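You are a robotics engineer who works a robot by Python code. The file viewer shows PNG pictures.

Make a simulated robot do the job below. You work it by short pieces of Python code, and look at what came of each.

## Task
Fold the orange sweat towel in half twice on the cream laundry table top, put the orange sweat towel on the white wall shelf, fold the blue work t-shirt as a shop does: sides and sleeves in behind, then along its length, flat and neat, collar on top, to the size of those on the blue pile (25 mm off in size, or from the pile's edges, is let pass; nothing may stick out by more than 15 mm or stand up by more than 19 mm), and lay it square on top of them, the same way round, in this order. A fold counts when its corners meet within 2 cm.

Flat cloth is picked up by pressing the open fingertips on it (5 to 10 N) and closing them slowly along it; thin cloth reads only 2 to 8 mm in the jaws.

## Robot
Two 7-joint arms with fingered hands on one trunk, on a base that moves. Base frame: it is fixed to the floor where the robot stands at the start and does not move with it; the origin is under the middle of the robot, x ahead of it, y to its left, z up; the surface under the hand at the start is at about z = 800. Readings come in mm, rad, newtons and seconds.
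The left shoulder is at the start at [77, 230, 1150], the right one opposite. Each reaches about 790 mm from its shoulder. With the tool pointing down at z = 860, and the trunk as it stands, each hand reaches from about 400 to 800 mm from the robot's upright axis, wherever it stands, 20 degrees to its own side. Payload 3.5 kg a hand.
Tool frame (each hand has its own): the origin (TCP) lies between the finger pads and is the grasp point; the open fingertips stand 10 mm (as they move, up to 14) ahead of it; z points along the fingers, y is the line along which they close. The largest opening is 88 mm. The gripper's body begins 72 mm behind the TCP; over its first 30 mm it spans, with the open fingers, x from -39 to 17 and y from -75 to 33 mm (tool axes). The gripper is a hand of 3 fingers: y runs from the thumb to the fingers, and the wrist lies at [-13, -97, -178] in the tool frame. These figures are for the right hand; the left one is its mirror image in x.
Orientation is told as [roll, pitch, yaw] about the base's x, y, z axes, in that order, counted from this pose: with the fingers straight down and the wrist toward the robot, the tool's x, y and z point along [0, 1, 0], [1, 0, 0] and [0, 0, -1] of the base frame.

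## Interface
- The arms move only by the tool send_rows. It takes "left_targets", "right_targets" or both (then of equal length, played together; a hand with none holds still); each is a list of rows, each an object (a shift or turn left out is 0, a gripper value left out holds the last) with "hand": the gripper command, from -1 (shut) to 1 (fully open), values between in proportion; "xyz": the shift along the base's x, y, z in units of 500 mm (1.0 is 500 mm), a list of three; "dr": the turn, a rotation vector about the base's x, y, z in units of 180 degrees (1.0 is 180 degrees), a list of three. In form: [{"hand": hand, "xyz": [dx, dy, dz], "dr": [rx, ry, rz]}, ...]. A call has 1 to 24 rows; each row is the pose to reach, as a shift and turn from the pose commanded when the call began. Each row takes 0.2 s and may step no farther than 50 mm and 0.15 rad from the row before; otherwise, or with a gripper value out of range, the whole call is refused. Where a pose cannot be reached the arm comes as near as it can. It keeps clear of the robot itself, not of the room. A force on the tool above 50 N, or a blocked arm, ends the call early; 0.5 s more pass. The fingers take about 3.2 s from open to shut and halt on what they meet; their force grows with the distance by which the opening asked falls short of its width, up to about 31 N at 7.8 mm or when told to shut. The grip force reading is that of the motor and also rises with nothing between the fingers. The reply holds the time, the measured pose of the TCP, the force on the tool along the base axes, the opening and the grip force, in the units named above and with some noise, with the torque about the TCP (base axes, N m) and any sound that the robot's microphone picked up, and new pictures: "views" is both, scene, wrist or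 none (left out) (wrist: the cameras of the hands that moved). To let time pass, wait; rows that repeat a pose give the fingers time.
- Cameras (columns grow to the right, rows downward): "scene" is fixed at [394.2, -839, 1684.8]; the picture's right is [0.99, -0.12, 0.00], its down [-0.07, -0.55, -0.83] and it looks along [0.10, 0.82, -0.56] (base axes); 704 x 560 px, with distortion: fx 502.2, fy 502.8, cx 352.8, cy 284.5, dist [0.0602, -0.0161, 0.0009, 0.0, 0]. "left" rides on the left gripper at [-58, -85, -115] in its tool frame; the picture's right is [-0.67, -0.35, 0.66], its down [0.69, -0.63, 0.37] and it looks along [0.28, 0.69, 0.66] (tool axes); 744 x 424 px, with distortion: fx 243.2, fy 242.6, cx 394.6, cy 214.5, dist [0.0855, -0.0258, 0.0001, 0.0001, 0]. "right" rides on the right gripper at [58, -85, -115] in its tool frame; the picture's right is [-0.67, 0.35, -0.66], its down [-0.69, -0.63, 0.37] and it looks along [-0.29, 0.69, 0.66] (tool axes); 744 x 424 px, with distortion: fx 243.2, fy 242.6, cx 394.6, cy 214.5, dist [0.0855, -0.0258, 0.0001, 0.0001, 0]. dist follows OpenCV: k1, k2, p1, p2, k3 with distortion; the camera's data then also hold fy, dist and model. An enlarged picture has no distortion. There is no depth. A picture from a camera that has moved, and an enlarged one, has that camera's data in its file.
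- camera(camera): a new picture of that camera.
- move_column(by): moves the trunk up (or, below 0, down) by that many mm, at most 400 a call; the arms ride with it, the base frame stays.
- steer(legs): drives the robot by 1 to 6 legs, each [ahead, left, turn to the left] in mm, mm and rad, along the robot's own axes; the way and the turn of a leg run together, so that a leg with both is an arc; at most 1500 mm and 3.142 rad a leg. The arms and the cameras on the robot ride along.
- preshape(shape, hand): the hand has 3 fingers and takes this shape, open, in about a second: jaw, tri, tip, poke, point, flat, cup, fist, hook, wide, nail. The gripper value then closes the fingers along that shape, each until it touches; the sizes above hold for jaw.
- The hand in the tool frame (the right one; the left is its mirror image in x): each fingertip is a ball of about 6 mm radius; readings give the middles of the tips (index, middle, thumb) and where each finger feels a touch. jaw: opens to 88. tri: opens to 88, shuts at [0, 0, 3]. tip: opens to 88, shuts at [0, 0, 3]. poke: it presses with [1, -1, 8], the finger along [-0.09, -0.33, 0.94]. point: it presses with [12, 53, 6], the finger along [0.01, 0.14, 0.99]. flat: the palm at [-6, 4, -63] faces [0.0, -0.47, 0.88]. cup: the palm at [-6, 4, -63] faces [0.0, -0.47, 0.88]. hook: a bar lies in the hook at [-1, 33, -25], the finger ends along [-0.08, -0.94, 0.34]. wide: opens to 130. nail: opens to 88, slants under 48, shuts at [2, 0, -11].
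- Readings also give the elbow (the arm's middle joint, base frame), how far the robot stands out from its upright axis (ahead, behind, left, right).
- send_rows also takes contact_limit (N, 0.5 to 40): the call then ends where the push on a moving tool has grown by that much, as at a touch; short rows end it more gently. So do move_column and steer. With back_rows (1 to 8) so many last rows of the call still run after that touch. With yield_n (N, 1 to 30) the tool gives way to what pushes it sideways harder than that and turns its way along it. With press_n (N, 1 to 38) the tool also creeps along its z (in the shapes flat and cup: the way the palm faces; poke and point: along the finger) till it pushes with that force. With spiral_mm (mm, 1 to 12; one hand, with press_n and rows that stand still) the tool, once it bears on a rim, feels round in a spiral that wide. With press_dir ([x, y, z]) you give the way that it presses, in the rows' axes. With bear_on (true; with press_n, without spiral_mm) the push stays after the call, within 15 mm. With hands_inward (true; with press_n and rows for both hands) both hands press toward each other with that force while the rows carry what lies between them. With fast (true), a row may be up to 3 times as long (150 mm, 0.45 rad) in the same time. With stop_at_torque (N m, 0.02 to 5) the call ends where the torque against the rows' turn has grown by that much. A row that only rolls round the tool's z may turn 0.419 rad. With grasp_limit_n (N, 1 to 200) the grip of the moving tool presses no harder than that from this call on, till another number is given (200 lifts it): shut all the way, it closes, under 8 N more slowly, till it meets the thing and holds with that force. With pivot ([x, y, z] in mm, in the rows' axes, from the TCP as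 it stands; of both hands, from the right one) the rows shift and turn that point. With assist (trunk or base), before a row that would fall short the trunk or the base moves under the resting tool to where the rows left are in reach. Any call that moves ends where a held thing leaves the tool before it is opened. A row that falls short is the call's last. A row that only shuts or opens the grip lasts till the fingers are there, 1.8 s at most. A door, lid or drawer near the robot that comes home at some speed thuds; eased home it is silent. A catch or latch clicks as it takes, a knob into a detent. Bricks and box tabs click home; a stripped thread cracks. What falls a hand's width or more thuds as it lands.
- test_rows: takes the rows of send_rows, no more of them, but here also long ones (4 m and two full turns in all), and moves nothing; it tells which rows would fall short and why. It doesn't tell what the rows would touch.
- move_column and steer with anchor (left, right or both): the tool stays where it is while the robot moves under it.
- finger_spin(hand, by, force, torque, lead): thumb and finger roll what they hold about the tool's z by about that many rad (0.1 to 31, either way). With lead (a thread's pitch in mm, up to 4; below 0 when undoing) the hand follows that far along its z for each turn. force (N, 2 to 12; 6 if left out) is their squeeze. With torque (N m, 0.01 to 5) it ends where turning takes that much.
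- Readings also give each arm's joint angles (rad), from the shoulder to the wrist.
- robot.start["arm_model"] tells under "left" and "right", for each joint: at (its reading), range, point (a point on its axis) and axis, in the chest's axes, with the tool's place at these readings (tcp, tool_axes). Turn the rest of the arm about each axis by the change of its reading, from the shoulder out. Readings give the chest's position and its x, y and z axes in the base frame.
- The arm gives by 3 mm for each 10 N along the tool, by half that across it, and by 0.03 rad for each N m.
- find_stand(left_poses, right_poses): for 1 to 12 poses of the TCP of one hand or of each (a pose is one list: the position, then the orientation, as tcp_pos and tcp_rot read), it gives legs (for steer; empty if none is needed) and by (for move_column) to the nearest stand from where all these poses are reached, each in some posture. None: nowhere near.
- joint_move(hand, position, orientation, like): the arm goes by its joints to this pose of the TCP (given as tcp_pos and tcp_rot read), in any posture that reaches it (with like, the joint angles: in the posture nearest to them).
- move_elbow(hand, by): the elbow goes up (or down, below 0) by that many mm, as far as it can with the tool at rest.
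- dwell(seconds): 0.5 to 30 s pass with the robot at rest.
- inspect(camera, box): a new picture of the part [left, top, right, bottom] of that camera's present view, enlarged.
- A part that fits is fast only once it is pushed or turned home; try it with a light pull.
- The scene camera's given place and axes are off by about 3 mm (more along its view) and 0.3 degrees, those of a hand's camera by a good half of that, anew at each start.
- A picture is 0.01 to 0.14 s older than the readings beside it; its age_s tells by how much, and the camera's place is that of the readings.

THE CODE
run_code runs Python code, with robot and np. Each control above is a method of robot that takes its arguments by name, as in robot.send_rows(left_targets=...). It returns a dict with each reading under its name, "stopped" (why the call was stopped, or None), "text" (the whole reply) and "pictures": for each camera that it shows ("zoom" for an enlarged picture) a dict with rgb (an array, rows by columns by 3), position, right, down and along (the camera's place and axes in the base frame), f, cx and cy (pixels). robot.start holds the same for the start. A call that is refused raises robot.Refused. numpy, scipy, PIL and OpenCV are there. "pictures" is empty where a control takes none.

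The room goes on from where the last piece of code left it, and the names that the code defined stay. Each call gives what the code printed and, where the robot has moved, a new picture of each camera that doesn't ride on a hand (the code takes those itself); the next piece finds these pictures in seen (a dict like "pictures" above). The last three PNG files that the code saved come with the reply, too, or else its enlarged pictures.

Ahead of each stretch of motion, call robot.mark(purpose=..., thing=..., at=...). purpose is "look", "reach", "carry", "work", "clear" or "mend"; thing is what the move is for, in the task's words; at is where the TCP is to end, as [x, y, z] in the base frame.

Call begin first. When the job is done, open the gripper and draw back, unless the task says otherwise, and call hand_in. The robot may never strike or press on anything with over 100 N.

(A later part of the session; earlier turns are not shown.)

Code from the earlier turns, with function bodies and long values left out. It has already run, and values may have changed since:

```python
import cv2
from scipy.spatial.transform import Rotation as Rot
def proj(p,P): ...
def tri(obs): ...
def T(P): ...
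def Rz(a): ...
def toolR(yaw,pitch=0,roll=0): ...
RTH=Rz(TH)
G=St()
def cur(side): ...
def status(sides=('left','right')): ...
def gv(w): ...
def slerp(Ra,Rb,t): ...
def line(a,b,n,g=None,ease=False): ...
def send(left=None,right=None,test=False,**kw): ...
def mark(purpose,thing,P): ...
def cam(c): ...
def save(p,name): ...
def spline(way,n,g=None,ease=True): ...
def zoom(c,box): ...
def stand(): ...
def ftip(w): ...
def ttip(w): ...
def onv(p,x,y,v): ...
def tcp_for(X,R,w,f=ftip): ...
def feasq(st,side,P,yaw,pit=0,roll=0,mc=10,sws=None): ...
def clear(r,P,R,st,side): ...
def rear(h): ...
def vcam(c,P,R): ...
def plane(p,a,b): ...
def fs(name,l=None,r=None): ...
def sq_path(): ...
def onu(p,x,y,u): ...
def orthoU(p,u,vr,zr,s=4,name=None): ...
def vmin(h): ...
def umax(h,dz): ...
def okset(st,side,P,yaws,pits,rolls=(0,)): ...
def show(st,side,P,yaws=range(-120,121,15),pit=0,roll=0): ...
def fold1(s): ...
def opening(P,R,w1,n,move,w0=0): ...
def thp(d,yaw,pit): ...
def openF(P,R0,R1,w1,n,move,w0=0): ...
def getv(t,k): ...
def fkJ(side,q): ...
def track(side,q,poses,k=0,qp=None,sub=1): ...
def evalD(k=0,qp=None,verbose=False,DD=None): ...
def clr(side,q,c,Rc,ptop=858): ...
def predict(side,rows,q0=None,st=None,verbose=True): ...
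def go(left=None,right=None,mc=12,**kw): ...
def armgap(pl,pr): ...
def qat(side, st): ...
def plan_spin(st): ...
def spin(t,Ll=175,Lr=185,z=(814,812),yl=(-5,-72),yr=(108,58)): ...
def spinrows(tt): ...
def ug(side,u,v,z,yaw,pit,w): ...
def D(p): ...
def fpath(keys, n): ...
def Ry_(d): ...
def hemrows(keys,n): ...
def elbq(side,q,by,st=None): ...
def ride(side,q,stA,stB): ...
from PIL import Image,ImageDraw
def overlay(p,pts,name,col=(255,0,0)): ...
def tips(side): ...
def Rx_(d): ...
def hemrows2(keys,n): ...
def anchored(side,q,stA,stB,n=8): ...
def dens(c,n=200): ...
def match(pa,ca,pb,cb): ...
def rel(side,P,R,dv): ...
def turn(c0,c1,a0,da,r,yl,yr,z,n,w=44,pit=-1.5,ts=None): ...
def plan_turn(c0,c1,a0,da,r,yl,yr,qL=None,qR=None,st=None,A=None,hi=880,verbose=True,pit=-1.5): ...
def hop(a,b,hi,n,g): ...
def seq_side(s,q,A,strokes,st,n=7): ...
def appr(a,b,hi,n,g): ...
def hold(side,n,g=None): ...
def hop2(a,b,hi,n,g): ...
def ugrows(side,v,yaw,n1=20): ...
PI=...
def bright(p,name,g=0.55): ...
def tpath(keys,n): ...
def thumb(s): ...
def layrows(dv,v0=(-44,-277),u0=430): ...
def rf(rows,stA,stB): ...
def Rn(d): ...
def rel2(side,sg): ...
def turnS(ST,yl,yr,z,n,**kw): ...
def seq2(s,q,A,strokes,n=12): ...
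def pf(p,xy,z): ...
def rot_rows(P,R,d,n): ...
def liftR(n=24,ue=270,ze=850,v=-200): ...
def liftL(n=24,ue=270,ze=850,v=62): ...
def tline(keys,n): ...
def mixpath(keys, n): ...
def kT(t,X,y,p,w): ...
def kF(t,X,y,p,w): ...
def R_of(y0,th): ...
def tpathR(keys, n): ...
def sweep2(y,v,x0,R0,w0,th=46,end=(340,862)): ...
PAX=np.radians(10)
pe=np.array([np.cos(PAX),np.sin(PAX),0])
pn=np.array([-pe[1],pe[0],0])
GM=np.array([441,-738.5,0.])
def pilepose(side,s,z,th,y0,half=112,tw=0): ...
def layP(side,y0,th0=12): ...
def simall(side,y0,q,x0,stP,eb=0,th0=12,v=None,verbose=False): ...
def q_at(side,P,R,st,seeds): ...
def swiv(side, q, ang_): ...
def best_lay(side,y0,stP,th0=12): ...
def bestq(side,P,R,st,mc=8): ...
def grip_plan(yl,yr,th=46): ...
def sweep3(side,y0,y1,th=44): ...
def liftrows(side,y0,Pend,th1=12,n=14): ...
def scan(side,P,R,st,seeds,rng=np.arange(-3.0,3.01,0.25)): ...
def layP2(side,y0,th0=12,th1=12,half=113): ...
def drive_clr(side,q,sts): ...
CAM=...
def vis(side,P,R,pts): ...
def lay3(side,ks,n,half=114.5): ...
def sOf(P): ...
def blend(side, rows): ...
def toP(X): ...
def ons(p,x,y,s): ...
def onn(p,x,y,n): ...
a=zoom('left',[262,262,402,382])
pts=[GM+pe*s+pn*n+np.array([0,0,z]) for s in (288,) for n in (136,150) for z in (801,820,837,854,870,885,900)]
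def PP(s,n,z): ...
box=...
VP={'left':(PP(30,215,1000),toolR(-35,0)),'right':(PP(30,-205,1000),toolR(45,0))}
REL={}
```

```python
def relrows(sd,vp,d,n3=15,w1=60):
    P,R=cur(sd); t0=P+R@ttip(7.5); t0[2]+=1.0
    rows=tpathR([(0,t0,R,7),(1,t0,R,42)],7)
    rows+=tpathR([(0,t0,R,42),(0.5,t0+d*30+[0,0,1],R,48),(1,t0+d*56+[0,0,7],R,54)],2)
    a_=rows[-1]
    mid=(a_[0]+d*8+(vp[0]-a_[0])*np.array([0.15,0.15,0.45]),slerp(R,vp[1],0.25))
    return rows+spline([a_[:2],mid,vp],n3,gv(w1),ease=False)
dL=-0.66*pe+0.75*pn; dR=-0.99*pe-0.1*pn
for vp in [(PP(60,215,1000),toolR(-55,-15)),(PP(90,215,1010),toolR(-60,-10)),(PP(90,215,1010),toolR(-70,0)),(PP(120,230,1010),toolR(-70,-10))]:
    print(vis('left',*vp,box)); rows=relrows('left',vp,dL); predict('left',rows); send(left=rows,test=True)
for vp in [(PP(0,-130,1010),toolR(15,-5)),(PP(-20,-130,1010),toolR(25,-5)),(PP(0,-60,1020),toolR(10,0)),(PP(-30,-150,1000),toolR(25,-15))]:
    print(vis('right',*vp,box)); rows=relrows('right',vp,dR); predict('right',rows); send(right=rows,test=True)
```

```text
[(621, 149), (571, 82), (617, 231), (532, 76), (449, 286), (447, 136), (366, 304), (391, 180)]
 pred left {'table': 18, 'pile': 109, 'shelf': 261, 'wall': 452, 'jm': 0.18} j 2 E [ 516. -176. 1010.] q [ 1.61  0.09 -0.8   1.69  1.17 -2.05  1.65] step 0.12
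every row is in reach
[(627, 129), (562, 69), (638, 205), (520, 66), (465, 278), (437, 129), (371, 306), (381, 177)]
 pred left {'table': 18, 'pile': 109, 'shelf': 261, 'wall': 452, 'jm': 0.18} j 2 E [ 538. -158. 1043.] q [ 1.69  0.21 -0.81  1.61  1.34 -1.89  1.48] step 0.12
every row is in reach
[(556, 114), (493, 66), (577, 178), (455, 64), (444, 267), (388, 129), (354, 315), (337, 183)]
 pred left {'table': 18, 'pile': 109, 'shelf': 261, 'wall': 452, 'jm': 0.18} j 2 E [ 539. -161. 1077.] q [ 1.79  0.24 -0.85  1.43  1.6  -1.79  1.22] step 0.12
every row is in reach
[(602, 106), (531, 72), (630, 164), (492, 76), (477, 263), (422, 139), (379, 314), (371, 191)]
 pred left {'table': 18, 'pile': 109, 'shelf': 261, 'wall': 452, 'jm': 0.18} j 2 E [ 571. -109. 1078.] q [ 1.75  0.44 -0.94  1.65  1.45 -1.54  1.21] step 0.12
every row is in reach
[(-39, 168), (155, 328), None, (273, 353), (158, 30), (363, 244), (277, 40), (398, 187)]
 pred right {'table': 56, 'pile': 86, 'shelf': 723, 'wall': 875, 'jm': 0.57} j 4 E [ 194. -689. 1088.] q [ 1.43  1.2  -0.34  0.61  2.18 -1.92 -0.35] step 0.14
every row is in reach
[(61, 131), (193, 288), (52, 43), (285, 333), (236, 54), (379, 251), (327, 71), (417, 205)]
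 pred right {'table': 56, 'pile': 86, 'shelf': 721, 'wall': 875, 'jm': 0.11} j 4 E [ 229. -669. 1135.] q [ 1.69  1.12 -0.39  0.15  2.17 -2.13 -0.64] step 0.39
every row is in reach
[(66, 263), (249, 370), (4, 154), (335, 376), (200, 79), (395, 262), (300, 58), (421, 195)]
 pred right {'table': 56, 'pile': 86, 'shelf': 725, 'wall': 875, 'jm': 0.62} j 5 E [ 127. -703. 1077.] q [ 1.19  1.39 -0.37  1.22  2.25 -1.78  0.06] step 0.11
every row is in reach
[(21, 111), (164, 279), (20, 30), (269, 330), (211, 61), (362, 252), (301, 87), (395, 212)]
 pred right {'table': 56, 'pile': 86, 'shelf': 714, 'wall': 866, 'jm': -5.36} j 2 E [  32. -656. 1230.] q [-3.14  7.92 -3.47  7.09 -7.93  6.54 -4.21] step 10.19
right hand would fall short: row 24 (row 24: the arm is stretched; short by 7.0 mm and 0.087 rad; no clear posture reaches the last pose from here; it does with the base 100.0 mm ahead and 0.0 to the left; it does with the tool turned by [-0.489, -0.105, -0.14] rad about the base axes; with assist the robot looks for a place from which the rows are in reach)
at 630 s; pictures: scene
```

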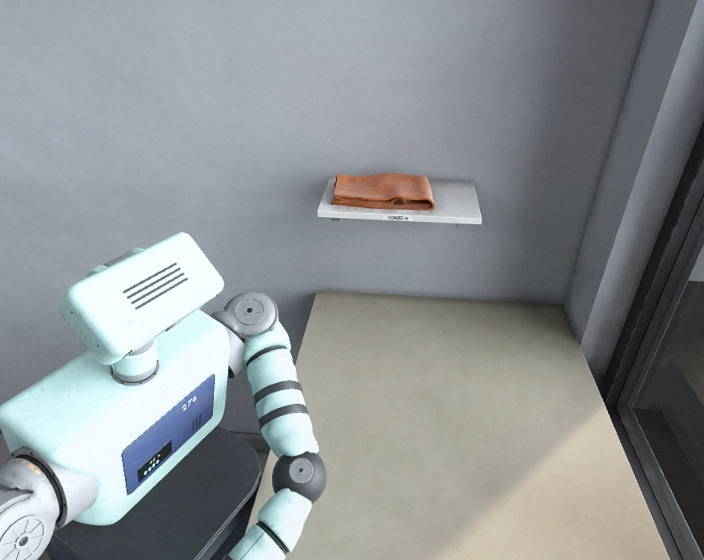

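```python
vpL=(PP(100,215,1010),toolR(-70,0)); vpR=(PP(0,-160,1005),toolR(6,-3))
print(vis('left',*vpL,box)); print(vis('right',*vpR,box))
RL_=relrows('left',vpL,dL); RR_=relrows('right',vpR,dR)
mark('clear','blue work t-shirt',vpL[0])
ok=go(left=RL_,right=RR_,mc=10)
pl=cam('left'); save(pl,'l.png'); pr=cam('right'); save(pr,'r.png')
```

```text
[(566, 107), (499, 60), (589, 171), (460, 59), (451, 263), (391, 125), (358, 312), (340, 180)]
[None, (115, 319), None, (256, 330), (61, -24), (344, 214), (213, -21), (377, 150)]
 pred left {'table': 18, 'pile': 109, 'shelf': 261, 'wall': 452, 'jm': 0.18} j 2 E [ 543. -156. 1079.] q [ 1.8   0.26 -0.86  1.41  1.61 -1.77  1.19] step 0.12
 pred right {'table': 56, 'pile': 86, 'shelf': 722, 'wall': 875, 'jm': 0.23} j 4 E [ 229. -672. 1121.] q [ 1.63  1.11 -0.4   0.27  1.96 -1.82 -0.47] step 0.33
every row is in reach
t 635.9 stopped None stand [ 104.8 -144.7  -25.3  -50. ]
  left [ 502.  -510.  1008.5] rpy [ -0.3   0.2 -70. ] F [-0.6  1.9  0.6] w 59.4 gf 0.1 el [ 548. -140. 1122.] q [ 1.91  0.35 -1.06  1.42  1.69 -1.55  1.17]
  right [ 468.7 -897.  1004.1] rpy [ 0.  -2.8  6.3] F [ 0.3 -1.2  0. ] w 58.8 gf 0.0 el [ 232. -666. 1127.] q [ 1.63  1.07 -0.09  0.23  1.67 -1.86 -0.49]
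at 636 s; pictures: scene, l.png, r.png
```

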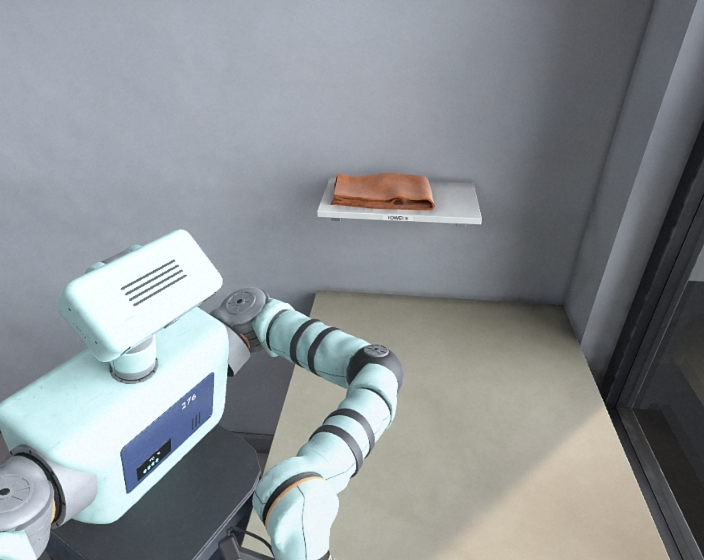

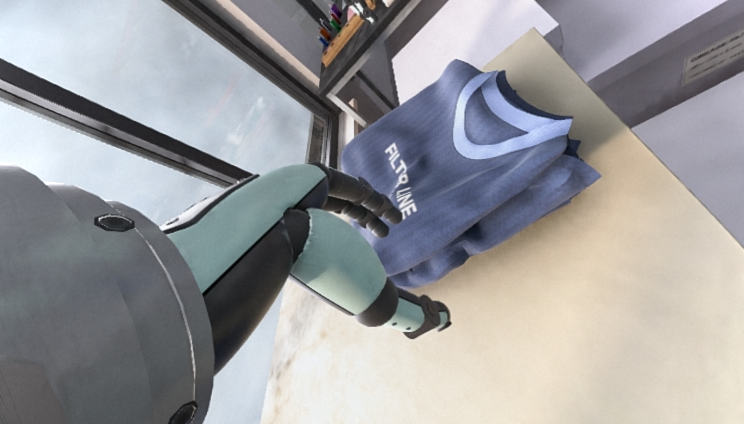

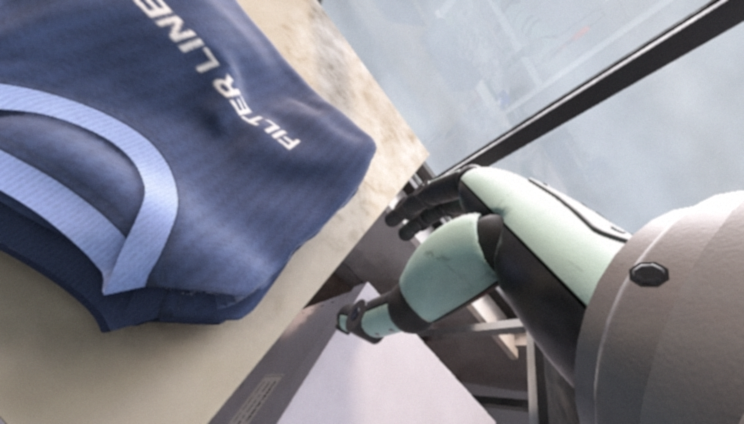

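```python
def orthoP(p,z,sr=(-110,350),nr=(-220,220),sc=1.7,name='o.png',g=0.7,rect=True):
    S=np.arange(sr[1],sr[0],-1/sc); N=np.arange(nr[1],nr[0],-1/sc); SS,NN=np.meshgrid(S,N,indexing='ij')
    X=GM[None,:]+SS.reshape(-1,1)*pe+NN.reshape(-1,1)*pn+np.array([0,0,z]); uv=proj(p,X@RTH.T).astype('float32')
    im=cv2.remap(np.array(p['rgb']).astype('uint8'),uv[:,0].reshape(SS.shape),uv[:,1].reshape(SS.shape),cv2.INTER_CUBIC)
    im=(255*(im/255.)**g).astype('uint8'); I=Image.fromarray(im); d=ImageDraw.Draw(I)
    f=lambda s,n:((nr[1]-n)*sc,(sr[1]-s)*sc)
    for s in range(-100,351,50):
        for n in range(-200,201,50):
            x,y=f(s,n); d.ellipse([x-1,y-1,x+1,y+1],fill=(255,255,0))
        d.text((2,f(s,0)[1]-5),str(s),fill=(255,0,0))
    for n in range(-200,201,50): d.text((f(0,n)[0]-8,2),str(n),fill=(255,0,0))
    if rect: d.line([f(-30,136),f(292,136),f(292,-136),f(-30,-136),f(-64,-71),f(-64,71),f(-30,136)],fill=(255,0,0))
    I.save(name)
ZL1=zoom('left',[320,40,620,320]); bright(ZL1,'a.png',0.7)
orthoP(ZL1,872,name='b.png'); orthoP(pr,872,name='c.png'); PR1=pr; PL1=pl
print(toP(T(pl['position'])),toP(T(pr['position'])))
```

```text
[  28.1  288.1 1124.3] [ -86.1  -96.8 1115. ]
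at 636 s; pictures: a.png, b.png, c.png
```

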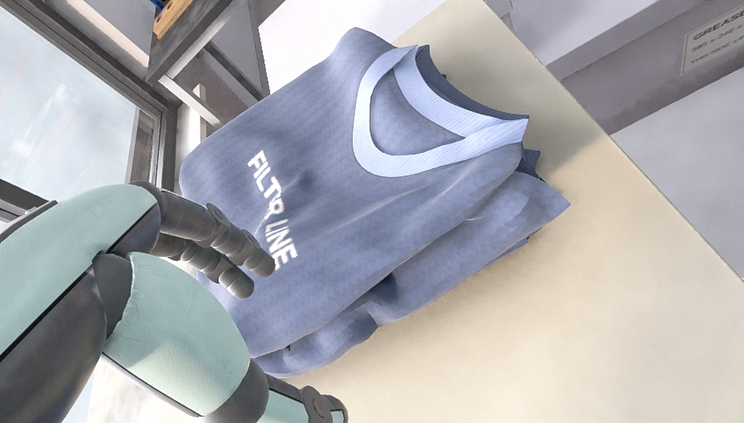

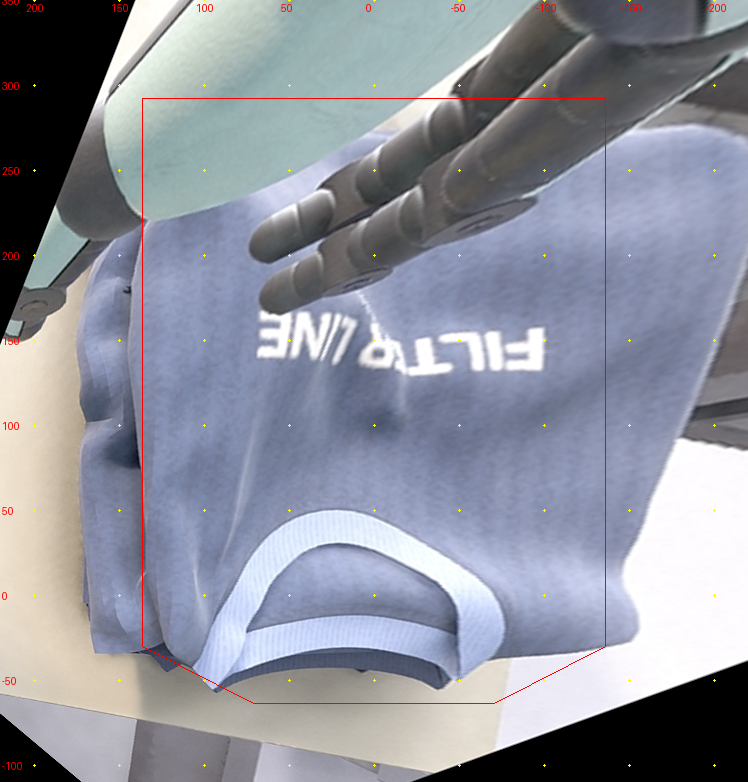

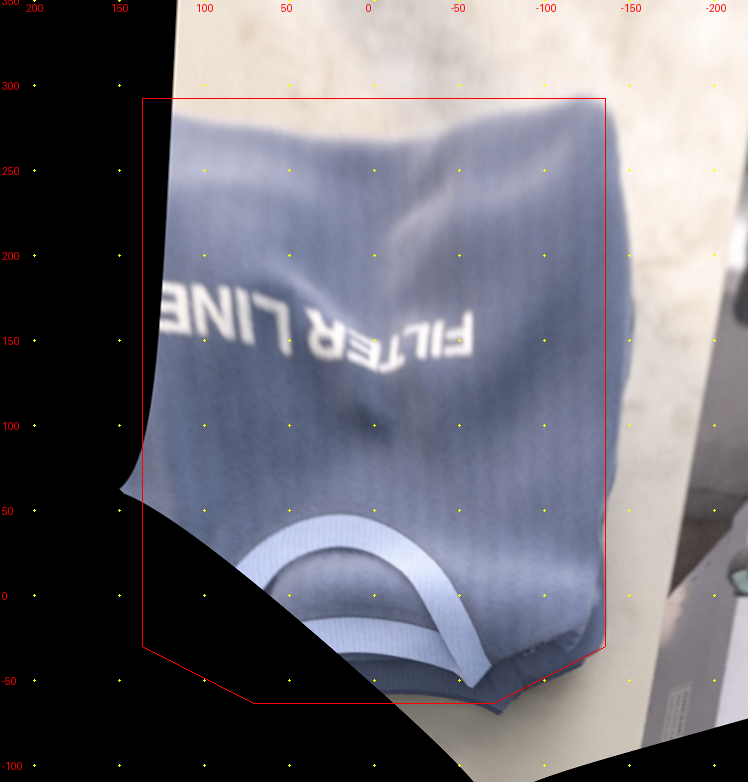

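```python
ZR1=zoom('right',[90,0,400,250]); bright(ZR1,'a.png',0.7)
ZL2=zoom('left',[330,90,480,260]); bright(ZL2,'b.png',0.7)
ZL3=zoom('left',[370,130,610,310]); bright(ZL3,'c.png',0.7)
```

```text
at 636 s; pictures: a.png, b.png, c.png
```

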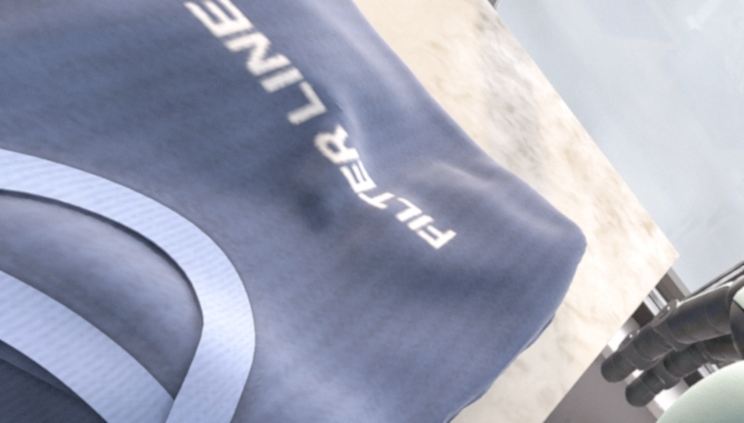

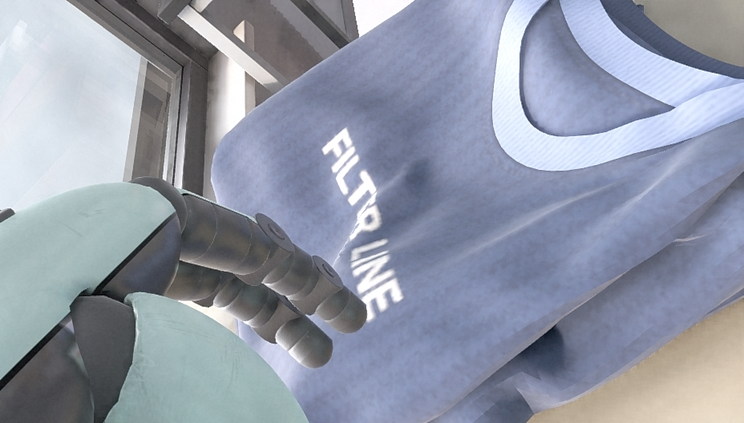

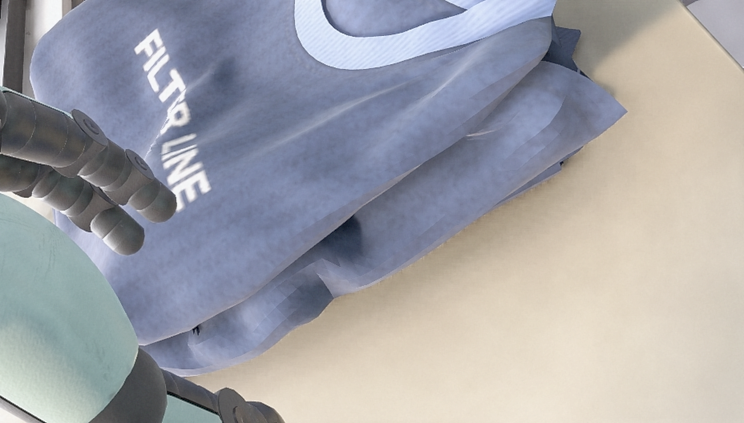

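```python
def orthoA(p,z,sr,nr,sc):
    S=np.arange(sr[1],sr[0],-1/sc); N=np.arange(nr[1],nr[0],-1/sc); SS,NN=np.meshgrid(S,N,indexing='ij')
    X=GM[None,:]+SS.reshape(-1,1)*pe+NN.reshape(-1,1)*pn+np.array([0,0,z]); uv=proj(p,X@RTH.T).astype('float32')
    return cv2.remap(np.array(p['rgb']).astype('uint8'),uv[:,0].reshape(SS.shape),uv[:,1].reshape(SS.shape),cv2.INTER_CUBIC).astype('float32').mean(2),S,N
def sweep(pa,pb,sr=(-70,290),nr=(-160,160),zs=np.arange(850,925,1.5),win=9):
    C=[]
    for z in zs:
        A,S,N=orthoA(pa,z,sr,nr,1); B,_,_=orthoA(pb,z,sr,nr,1)
        A=cv2.GaussianBlur(A,(0,0),1.3); B=cv2.GaussianBlur(B,(0,0),1.0)
        A=A-cv2.GaussianBlur(A,(0,0),7); B=B-cv2.GaussianBlur(B,(0,0),7); g=lambda x:cv2.GaussianBlur(x,(0,0),win)
        C.append(g(A*B)/np.sqrt(g(A*A)*g(B*B)+1e-3))
    C=np.array(C); return zs[C.argmax(0)],C.max(0),S,N
Zs_,Cs_,S_,N_=sweep(ZL1,PR1)
def ztab(Zs_,Cs_,S_,N_,thr=0.55):
    print('    n:',' '.join('%4d'%n for n in N_[10::20]))
    for i in range(10,len(S_),20): print('s %4d'%S_[i],' '.join(('%4d'%(Zs_[i,j]-854) if Cs_[i,j]>thr else '   .') for j in range(10,len(N_),20)))
ztab(Zs_,Cs_,S_,N_)
for nm,o in (('F top',[(ZL2,346,128),(ZR1,437,249)]),('F bot',[(ZL2,322,149),(ZR1,456,233)]),('E top end',[(ZL2,402,298),(ZR1,186,3)])):
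    X,e=tri(o); print(nm,toP(T(X)),e)
```

```text
n:  150  130  110   90   70   50   30   10  -10  -30  -50  -70  -90 -110 -130 -150
s  280    .    .    .    .    .    .    .    .    .    9    8    .    .    .    .    .
s  260    .    .    .    .    .    .    .    .    .    .    .    .    .    .    .    .
s  240    .    .    .    .    .    .    .    .    8    8    .    .   30   30    .    .
s  220    .    .    .    .    .    .    .    .    .    .    .    .   56   59    .    .
s  200    .    6    .    .    .    .    .    .    .   42   44    .   54   62   63   63
s  180    .    6    .    .    .    .    .    .    .   41   41   51   56    .    .    .
s  160    .    6    .    .    .    .    .    .    .   30   41    .    .    .    .    .
s  140    .    .   50    .    .    .    .    .    .    .    .   42    .    .    .    .
s  120    .   12    .    .    .    .    .   21   14    .    .   42   42    .    .    .
s  100    .    .    .    .    .    .   24   24   27   27   33   32    .    .    .    5
s   80    .    .    .    .    .    .   17   17   45   23    .    .    .    .   36    5
s   60    .    .   50    .    .   15   14   11   24   18    .   17    .   33   32   33
s   40    .    .    .    .   18   17   15   12   24   24    .   26   27   30   30   32
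s   20    .    .    .    .   20   18   15   14   29   29   32    .   27   21    .    .
s    0    .    .    .    .    .    .   17   15   30   30   33   33   36   18    .    .
s  -20    .    .    .    .    .    .    .   12   11    6    .    .    .    .    .   29
s  -40    .    .    .    .    .    .    .   11    9    3    .    .    .   63    .    .
s  -60    .    .    .    .    .    .    .    .    .    .    .    .    .    .    .    .
F top [122.5 -61.5 894.3] [0.8, 0.8]
F bot [144.3 -61.5 895.1] [0.8, 0.8]
E top end [125.2  98.4 905.1] [0.7, 0.7]
at 636 s; pictures: none, as the robot has not moved
```

```python
from matplotlib.path import Path as _P
mk=np.zeros((424,744),'uint8'); cv2.fillPoly(mk,[np.array([(0,155),(100,165),(170,210),(250,165),(325,155),(405,200),(408,235),(395,275),(470,300),(470,360),(380,335),(290,290),(220,385),(205,424),(0,424)])],1)
MK={'left':mk}
mk=np.zeros((424,744),'uint8'); cv2.fillPoly(mk,[np.array([(744,185),(625,225),(540,175),(465,160),(380,205),(385,245),(395,285),(325,305),(325,365),(410,340),(500,295),(575,385),(580,424),(744,424)])],1); MK['right']=mk
def seen_(side,P,R,pts):
    return [bool(x and 6<x[0]<738 and 6<x[1]<418 and not MK[side][x[1],x[0]]) for x in vis(side,P,R,pts)]
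tgt=[PP(s,n,z) for s in (-50,30,110,190,250,295) for n,z in ((165,855),(140,900),(0,890),(-140,910))]
res=[]
q0=np.array(G.last['left_joint angles'])
for s_ in (200,260,320):
  for n_ in (220,280):
    for z_ in (900,950,1000):
      for yw in (-60,-75,-90,-105):
        for pt in (-50,-35,-20,-5):
            v=seen_('left',PP(s_,n_,z_),toolR(yw,pt),tgt); res.append((sum(v),s_,n_,z_,yw,pt,np.round(toP(PP(s_,n_,z_)+toolR(yw,pt)@CAM['left'][0])).tolist()))
res.sort(reverse=True)
for r_ in res[:25]: print(r_)
print([r_ for r_ in res if r_[6][2]<990][:10])
```

```text
(24, 320, 280, 950, -105, -50, [328.0, 434.0, 959.0])
(23, 320, 280, 1000, -90, -20, [284.0, 408.0, 1079.0])
(23, 320, 280, 1000, -90, -35, [286.0, 424.0, 1045.0])
(23, 320, 280, 1000, -105, -50, [328.0, 434.0, 1009.0])
(23, 320, 280, 900, -105, -50, [328.0, 434.0, 909.0])
(23, 320, 220, 1000, -105, -35, [325.0, 367.0, 1045.0])
(23, 320, 220, 950, -105, -50, [328.0, 374.0, 959.0])
(23, 320, 220, 900, -105, -50, [328.0, 374.0, 909.0])
(22, 320, 280, 1000, -105, -35, [325.0, 427.0, 1045.0])
(22, 320, 280, 950, -90, -35, [286.0, 424.0, 995.0])
(22, 320, 280, 900, -90, -50, [288.0, 431.0, 909.0])
(22, 320, 220, 1000, -90, -20, [284.0, 348.0, 1079.0])
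(22, 320, 220, 950, -105, -35, [325.0, 367.0, 995.0])
(22, 260, 280, 1000, -90, -20, [224.0, 408.0, 1079.0])
(22, 260, 280, 1000, -90, -35, [226.0, 424.0, 1045.0])
(22, 260, 280, 1000, -90, -50, [228.0, 431.0, 1009.0])
(22, 260, 280, 950, -75, -35, [190.0, 410.0, 995.0])
(22, 260, 280, 900, -90, -50, [228.0, 431.0, 909.0])
(22, 200, 280, 1000, -75, -20, [132.0, 394.0, 1079.0])
(21, 320, 280, 1000, -90, -50, [288.0, 431.0, 1009.0])
(21, 320, 280, 950, -90, -50, [288.0, 431.0, 959.0])
(21, 320, 280, 950, -105, -35, [325.0, 427.0, 995.0])
(21, 320, 280, 900, -90, -35, [286.0, 424.0, 945.0])
(21, 320, 220, 1000, -90, -35, [286.0, 364.0, 1045.0])
(21, 320, 220, 1000, -105, -20, [318.0, 352.0, 1079.0])
[(24, 320, 280, 950, -105, -50, [328.0, 434.0, 959.0]), (23, 320, 280, 900, -105, -50, [328.0, 434.0, 909.0]), (23, 320, 220, 950, -105, -50, [328.0, 374.0, 959.0]), (23, 320, 220, 900, -105, -50, [328.0, 374.0, 909.0]), (22, 320, 280, 900, -90, -50, [288.0, 431.0, 909.0]), (22, 260, 280, 900, -90, -50, [228.0, 431.0, 909.0]), (21, 320, 280, 950, -90, -50, [288.0, 431.0, 959.0]), (21, 320, 280, 900, -90, -35, [286.0, 424.0, 945.0]), (21, 260, 280, 950, -75, -50, [190.0, 417.0, 959.0]), (21, 260, 280, 950, -90, -50, [228.0, 431.0, 959.0])]
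at 636 s; pictures: none, as the robot has not moved
```

```python
vp=(PP(250,270,935),toolR(-85,-48))
L=line(cur('left'),vp,10,gv(60),ease=True)
mark('look','blue work t-shirt',vp[0])
ok=go(left=L,mc=20)
PL2=cam('left'); save(PL2,'l.png'); print(toP(T(PL2['position'])))
uv=proj(PL2,np.array(tgt)@RTH.T); print(uv.min(0),uv.max(0))
```

```text
pred left {'table': 76, 'pile': 300, 'shelf': 247, 'wall': 418, 'jm': 0.73} j 4 E [584.  52. 984.] q [ 1.26  0.83 -1.01  1.69  1.22 -0.14  0.12] step 0.19
every row is in reach
t 638.3 stopped None stand [ 104.9 -144.7  -25.3  -46. ]
  left [ 642.  -428.2  935.6] rpy [  0.1 -47.7 -84.6] F [ 0.5 -0.1  1.6] w 59.4 gf 0.1 el [583.  54. 978.] q [ 1.24  0.82 -0.98  1.7   1.17 -0.18  0.17]
[204.7 418.  950. ]
[418.23526857  10.71721947] [784.6108885  314.71647983]
at 638 s; pictures: scene, l.png
```

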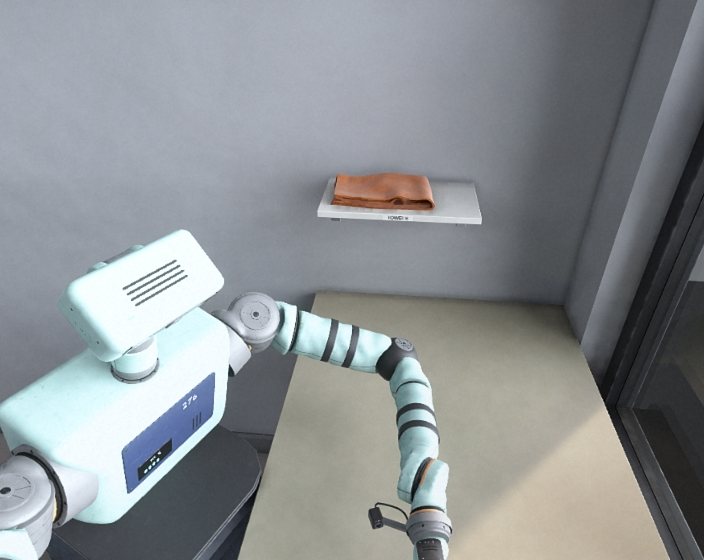

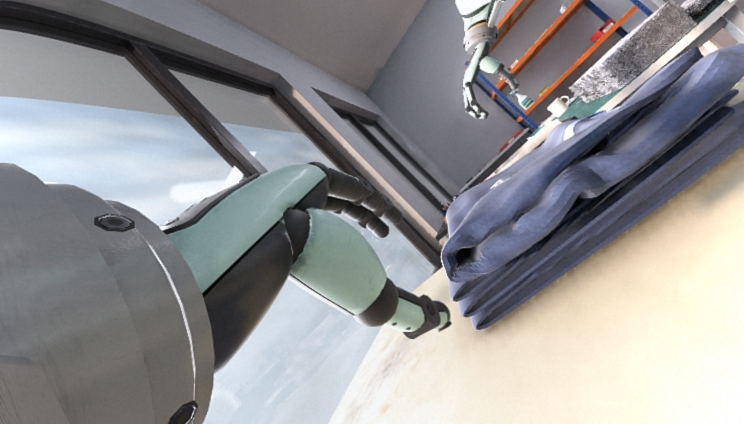

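```python
def elevN(p,n,sr=(-90,330),zr=(790,950),sc=2.4,name='e.png',g=0.7):
    S=np.arange(sr[1],sr[0],-1/sc); Z=np.arange(zr[1],zr[0],-1/sc); ZZ,SS=np.meshgrid(Z,S,indexing='ij')
    X=GM[None,:]+SS.reshape(-1,1)*pe+n*pn+ZZ.reshape(-1,1)*np.array([0,0,1]); uv=proj(p,X@RTH.T).astype('float32')
    im=cv2.remap(np.array(p['rgb']).astype('uint8'),uv[:,0].reshape(SS.shape),uv[:,1].reshape(SS.shape),cv2.INTER_CUBIC)
    I=Image.fromarray((255*(im/255.)**g).astype('uint8')); d=ImageDraw.Draw(I); f=lambda s,z:((sr[1]-s)*sc,(zr[1]-z)*sc)
    for s in range(-50,331,50):
        for z in range(814,950,20):
            x,y=f(s,z); d.ellipse([x-1,y-1,x+1,y+1],fill=(255,255,0))
        d.text((f(s,0)[0]-8,2),str(s),fill=(255,0,0))
    for z in range(814,950,20): d.text((2,f(0,z)[1]-5),str(z-854),fill=(255,0,0))
    I.save(name)
ZL4=zoom('left',[425,25,744,345]); elevN(ZL4,140,name='e.png')
ZL5=zoom('left',[425,150,625,340]); bright(ZL5,'a.png',0.7)
orthoP(ZL4,890,name='b.png')
```

```text
at 638 s; pictures: e.png, a.png, b.png
```

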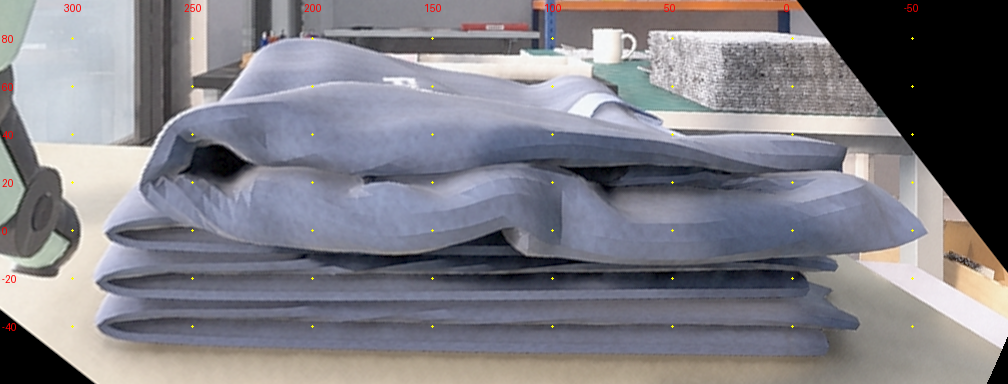

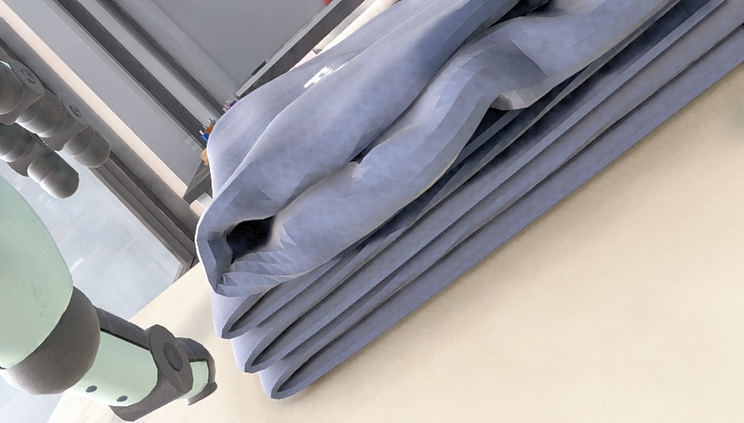

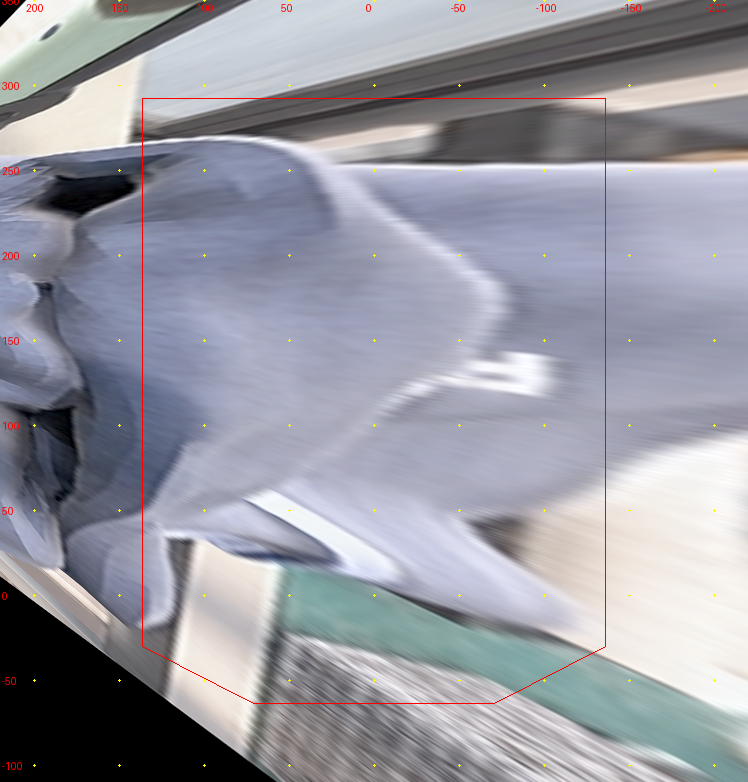

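```python
def Rx_(d): return Rot.from_euler('x',np.radians(d)).as_matrix()
def PR_(yaw,pitch=0,lean=0): return Rz(PAX)@Rx_(lean)@toolR(yaw,pitch)
Rk=PR_(5,0,-15)
P0,R0=cur('right')
app=spline([(P0,R0),(PP(70,40,1000),slerp(R0,Rk,0.6)),(PP(135,180,935),Rk),(PP(140,192,870),Rk),(PP(140,188,836),Rk)],20,gv(88))
ks=np.array([(0,188,836),(0.22,177,839),(0.72,153,862),(1,141,866)]); cs=PI(ks[:,0],ks[:,1:])
stroke=[(PP(140,*cs(t)),Rk,gv(88)) for t in np.arange(1,11)/10]
back=line((stroke[-1][0],Rk),(PP(140,185,880),Rk),4,gv(88))
p=predict('right',app+stroke+back); send(right=app,test=True)
```

```text
pred right {'table': 55, 'pile': 119, 'shelf': 706, 'wall': 861, 'jm': -5.12} j 2 E [ 220. -666. 1165.] q [-4.39  7.31  1.4   4.68 -5.2   0.81 -2.92] step 4.06
every row is in reach
at 638 s; pictures: scene
```

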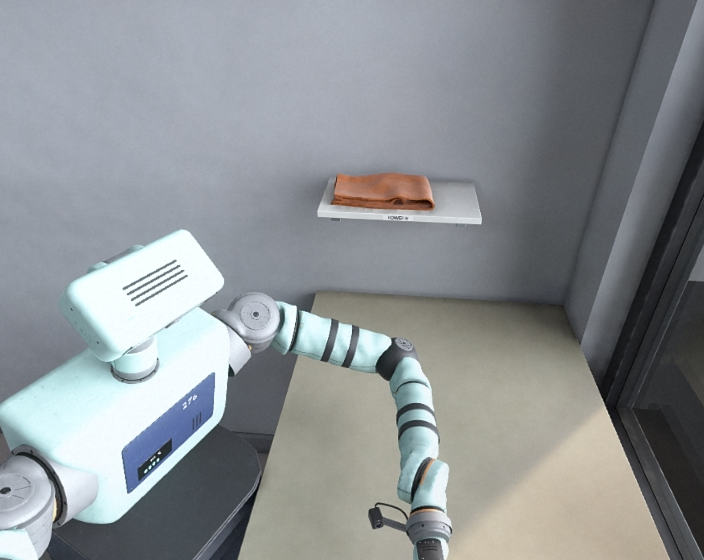

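```python
status(['right'])
q0=np.array(G.last['right_joint angles']); print(q0)
dense=[]
prev=(P0,R0)
for r_ in app+stroke+back:
    dense+=line(prev,r_[:2],4); prev=r_[:2]
qq=q0.copy(); qq[3]=max(qq[3],0.45)
p=predict('right',dense,qq,stand())
for q,x in list(zip(p['qs'],p['cs']))[3::12]: print('   ',np.round(q,2),np.round(x['E']),int(x['table']),int(x['pile']))
pL=predict('left',hold('left',len(dense)),verbose=False); print('arm gap',armgap(pL,p))
```

```text
t 638.3 stopped None stand [ 104.9 -144.7  -25.3  -46. ]
  right [ 468.7 -896.7 1004.1] rpy [ 0.  -2.8  6.2] F [-0.2 -2.   0.2] w 58.8 gf 0.0 el [ 233. -665. 1131.] q [ 1.65  1.07 -0.13  0.2   1.68 -1.85 -0.51]
[ 1.651  1.073 -0.127  0.201  1.684 -1.848 -0.51 ]
 pred right {'table': 62, 'pile': 48, 'shelf': 723, 'wall': 880, 'jm': 0.43} j 4 E [ 220. -648.  935.] q [ 1.01  0.82 -0.49  1.98  1.39 -1.82  0.74] step 0.17
    [ 1.37  1.1  -0.04  0.68  1.84 -1.95 -0.21] [ 210. -687. 1068.] 202 195
    [ 1.13  1.12 -0.02  1.18  1.93 -1.94  0.08] [ 177. -694. 1025.] 182 186
    [ 1.05  1.12 -0.07  1.52  1.91 -1.9   0.31] [ 166. -694. 1009.] 177 180
    [ 1.08  1.09 -0.18  1.76  1.84 -1.9   0.53] [ 179. -690. 1005.] 165 165
    [ 1.14  0.97 -0.36  1.93  1.69 -1.92  0.75] [ 215. -673.  990.] 132 128
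    [ 1.1   0.86 -0.47  1.99  1.52 -1.91  0.81] [ 230. -656.  961.] 99 91
    [ 0.96  0.79 -0.5   1.98  1.3  -1.78  0.72] [ 214. -641.  917.] 68 55
    [ 0.92  0.79 -0.49  1.95  1.26 -1.71  0.64] [ 206. -641.  911.] 65 50
    [ 0.94  0.82 -0.47  1.92  1.31 -1.72  0.61] [ 207. -646.  920.] 73 58
    [ 0.96  0.84 -0.44  1.89  1.35 -1.72  0.58] [ 207. -651.  928.] 80 65
    [ 0.97  0.84 -0.44  1.9   1.37 -1.73  0.6 ] [ 209. -652.  931.] 82 68
    [ 1.01  0.82 -0.49  1.98  1.39 -1.82  0.74] [ 220. -648.  935.] 83 70
arm gap 244.72048364831704
at 638 s; pictures: none, as the robot has not moved
```

```python
mark('reach','blue work t-shirt',app[-1][0])
send(right=app); status(['right'])
ZL=zoom('left',[425,25,744,345]); elevN(ZL,140,name='e.png')
pr=cam('right'); bright(pr,'r.png',0.7)
```

```text
t 642.7 stopped None stand [ 104.9 -144.7  -25.3  -46. ]
  right [ 546.1 -527.9  836.3] rpy [-14.8   1.1  15.1] F [-0.8 -2.9  1.4] w 86.4 gf 0.1 el [ 203. -627.  903.] q [ 0.89  0.75 -0.47  1.96  1.24 -1.74  0.64]
at 643 s; pictures: scene, e.png, r.png
```

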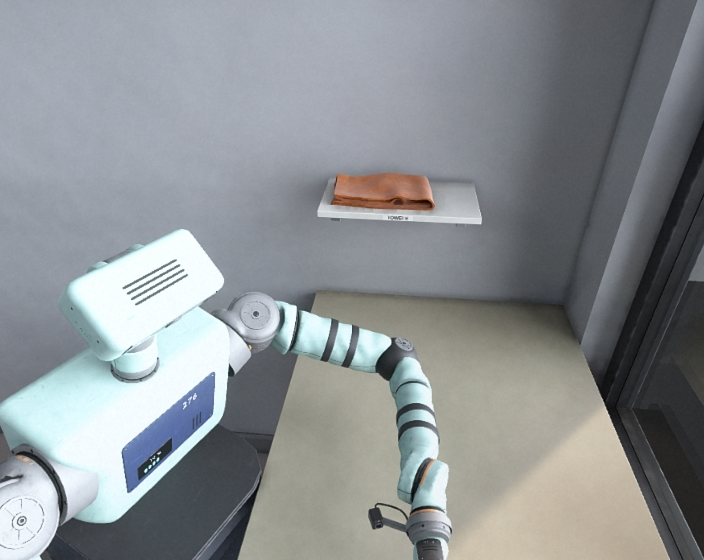

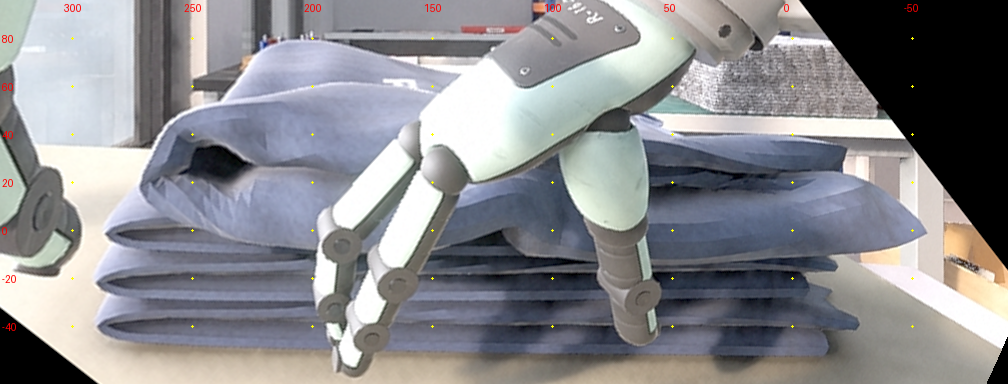

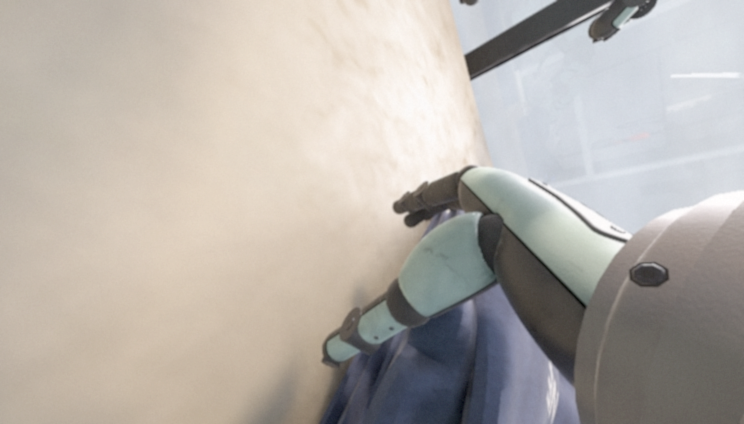

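```python
mark('work','blue work t-shirt',stroke[-1][0])
ok=go(right=stroke,mc=20)
ZL=zoom('left',[425,25,744,345]); elevN(ZL,140,name='e.png')
pr=cam('right'); bright(pr,'r.png',0.7)
```

```text
pred right {'table': 62, 'pile': 50, 'shelf': 724, 'wall': 876, 'jm': 0.57} j 4 E [ 204. -644.  926.] q [ 0.94  0.82 -0.39  1.86  1.36 -1.73  0.53] step 0.02
every row is in reach
t 645.2 stopped None stand [ 104.9 -144.7  -25.3  -46. ]
  right [ 554.9 -575.   866.5] rpy [-15.3   1.2  14.8] F [-1.6  0.2  1.5] w 86.4 gf 0.2 el [ 203. -641.  924.] q [ 0.93  0.81 -0.38  1.86  1.35 -1.74  0.53]
at 646 s; pictures: scene, e.png, r.png
```

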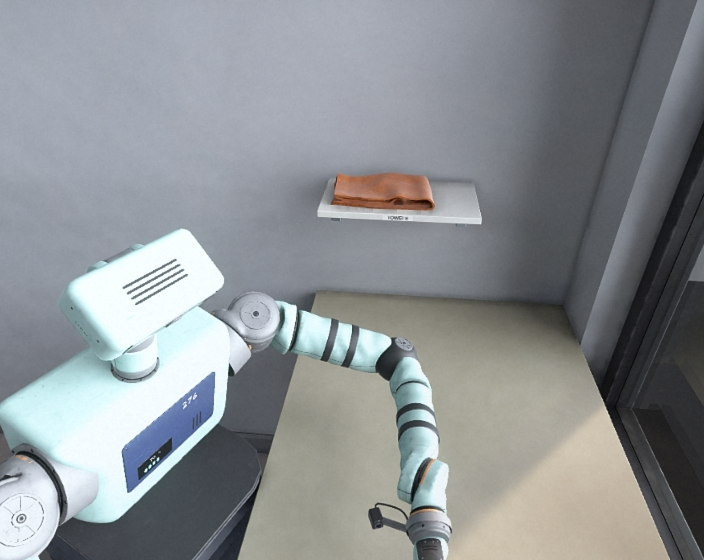

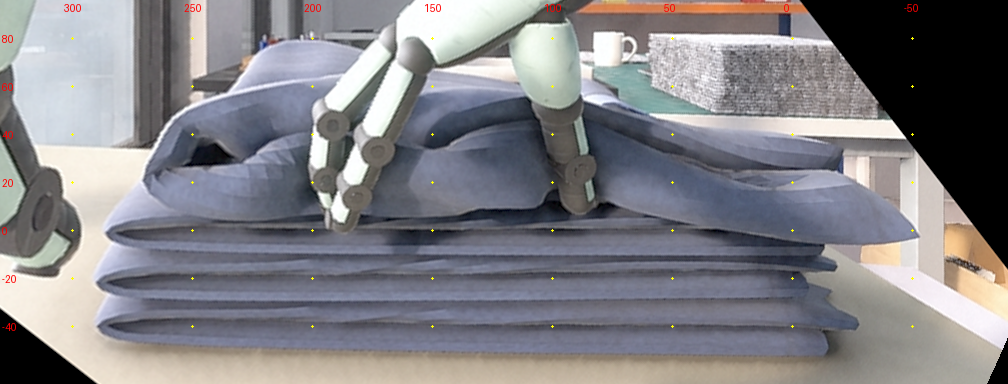

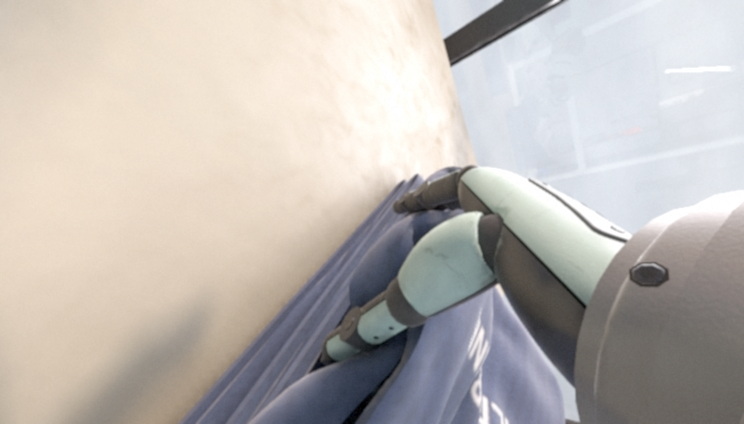

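```python
P0,R0=cur('right')
rows=spline([(P0,Rk),(PP(138,180,868),Rk),(PP(90,196,858),Rk),(PP(35,192,840),Rk)],12,gv(88))
mark('reach','blue work t-shirt',rows[-1][0])
ok=go(right=rows,mc=20)
ZL=zoom('left',[425,25,744,345]); elevN(ZL,140,name='e.png')
pr=cam('right'); bright(pr,'r.png',0.7); orthoP(pr,865,name='o.png')
```

```text
pred right {'table': 75, 'pile': 63, 'shelf': 724, 'wall': 875, 'jm': 0.21} j 4 E [ 107. -658.  909.] q [ 0.61  0.97 -0.3   2.31  1.35 -1.76  0.72] step 0.06
every row is in reach
t 649.0 stopped None stand [ 104.9 -144.7  -25.3  -46. ]
  right [ 441.7 -544.6  839.1] rpy [-14.7   1.6  14.8] F [ 0.5 -4.   0.7] w 86.1 gf 0.0 el [ 106. -658.  911.] q [ 0.61  0.97 -0.3   2.3   1.35 -1.75  0.71]
at 649 s; pictures: scene, e.png, r.png, o.png
```

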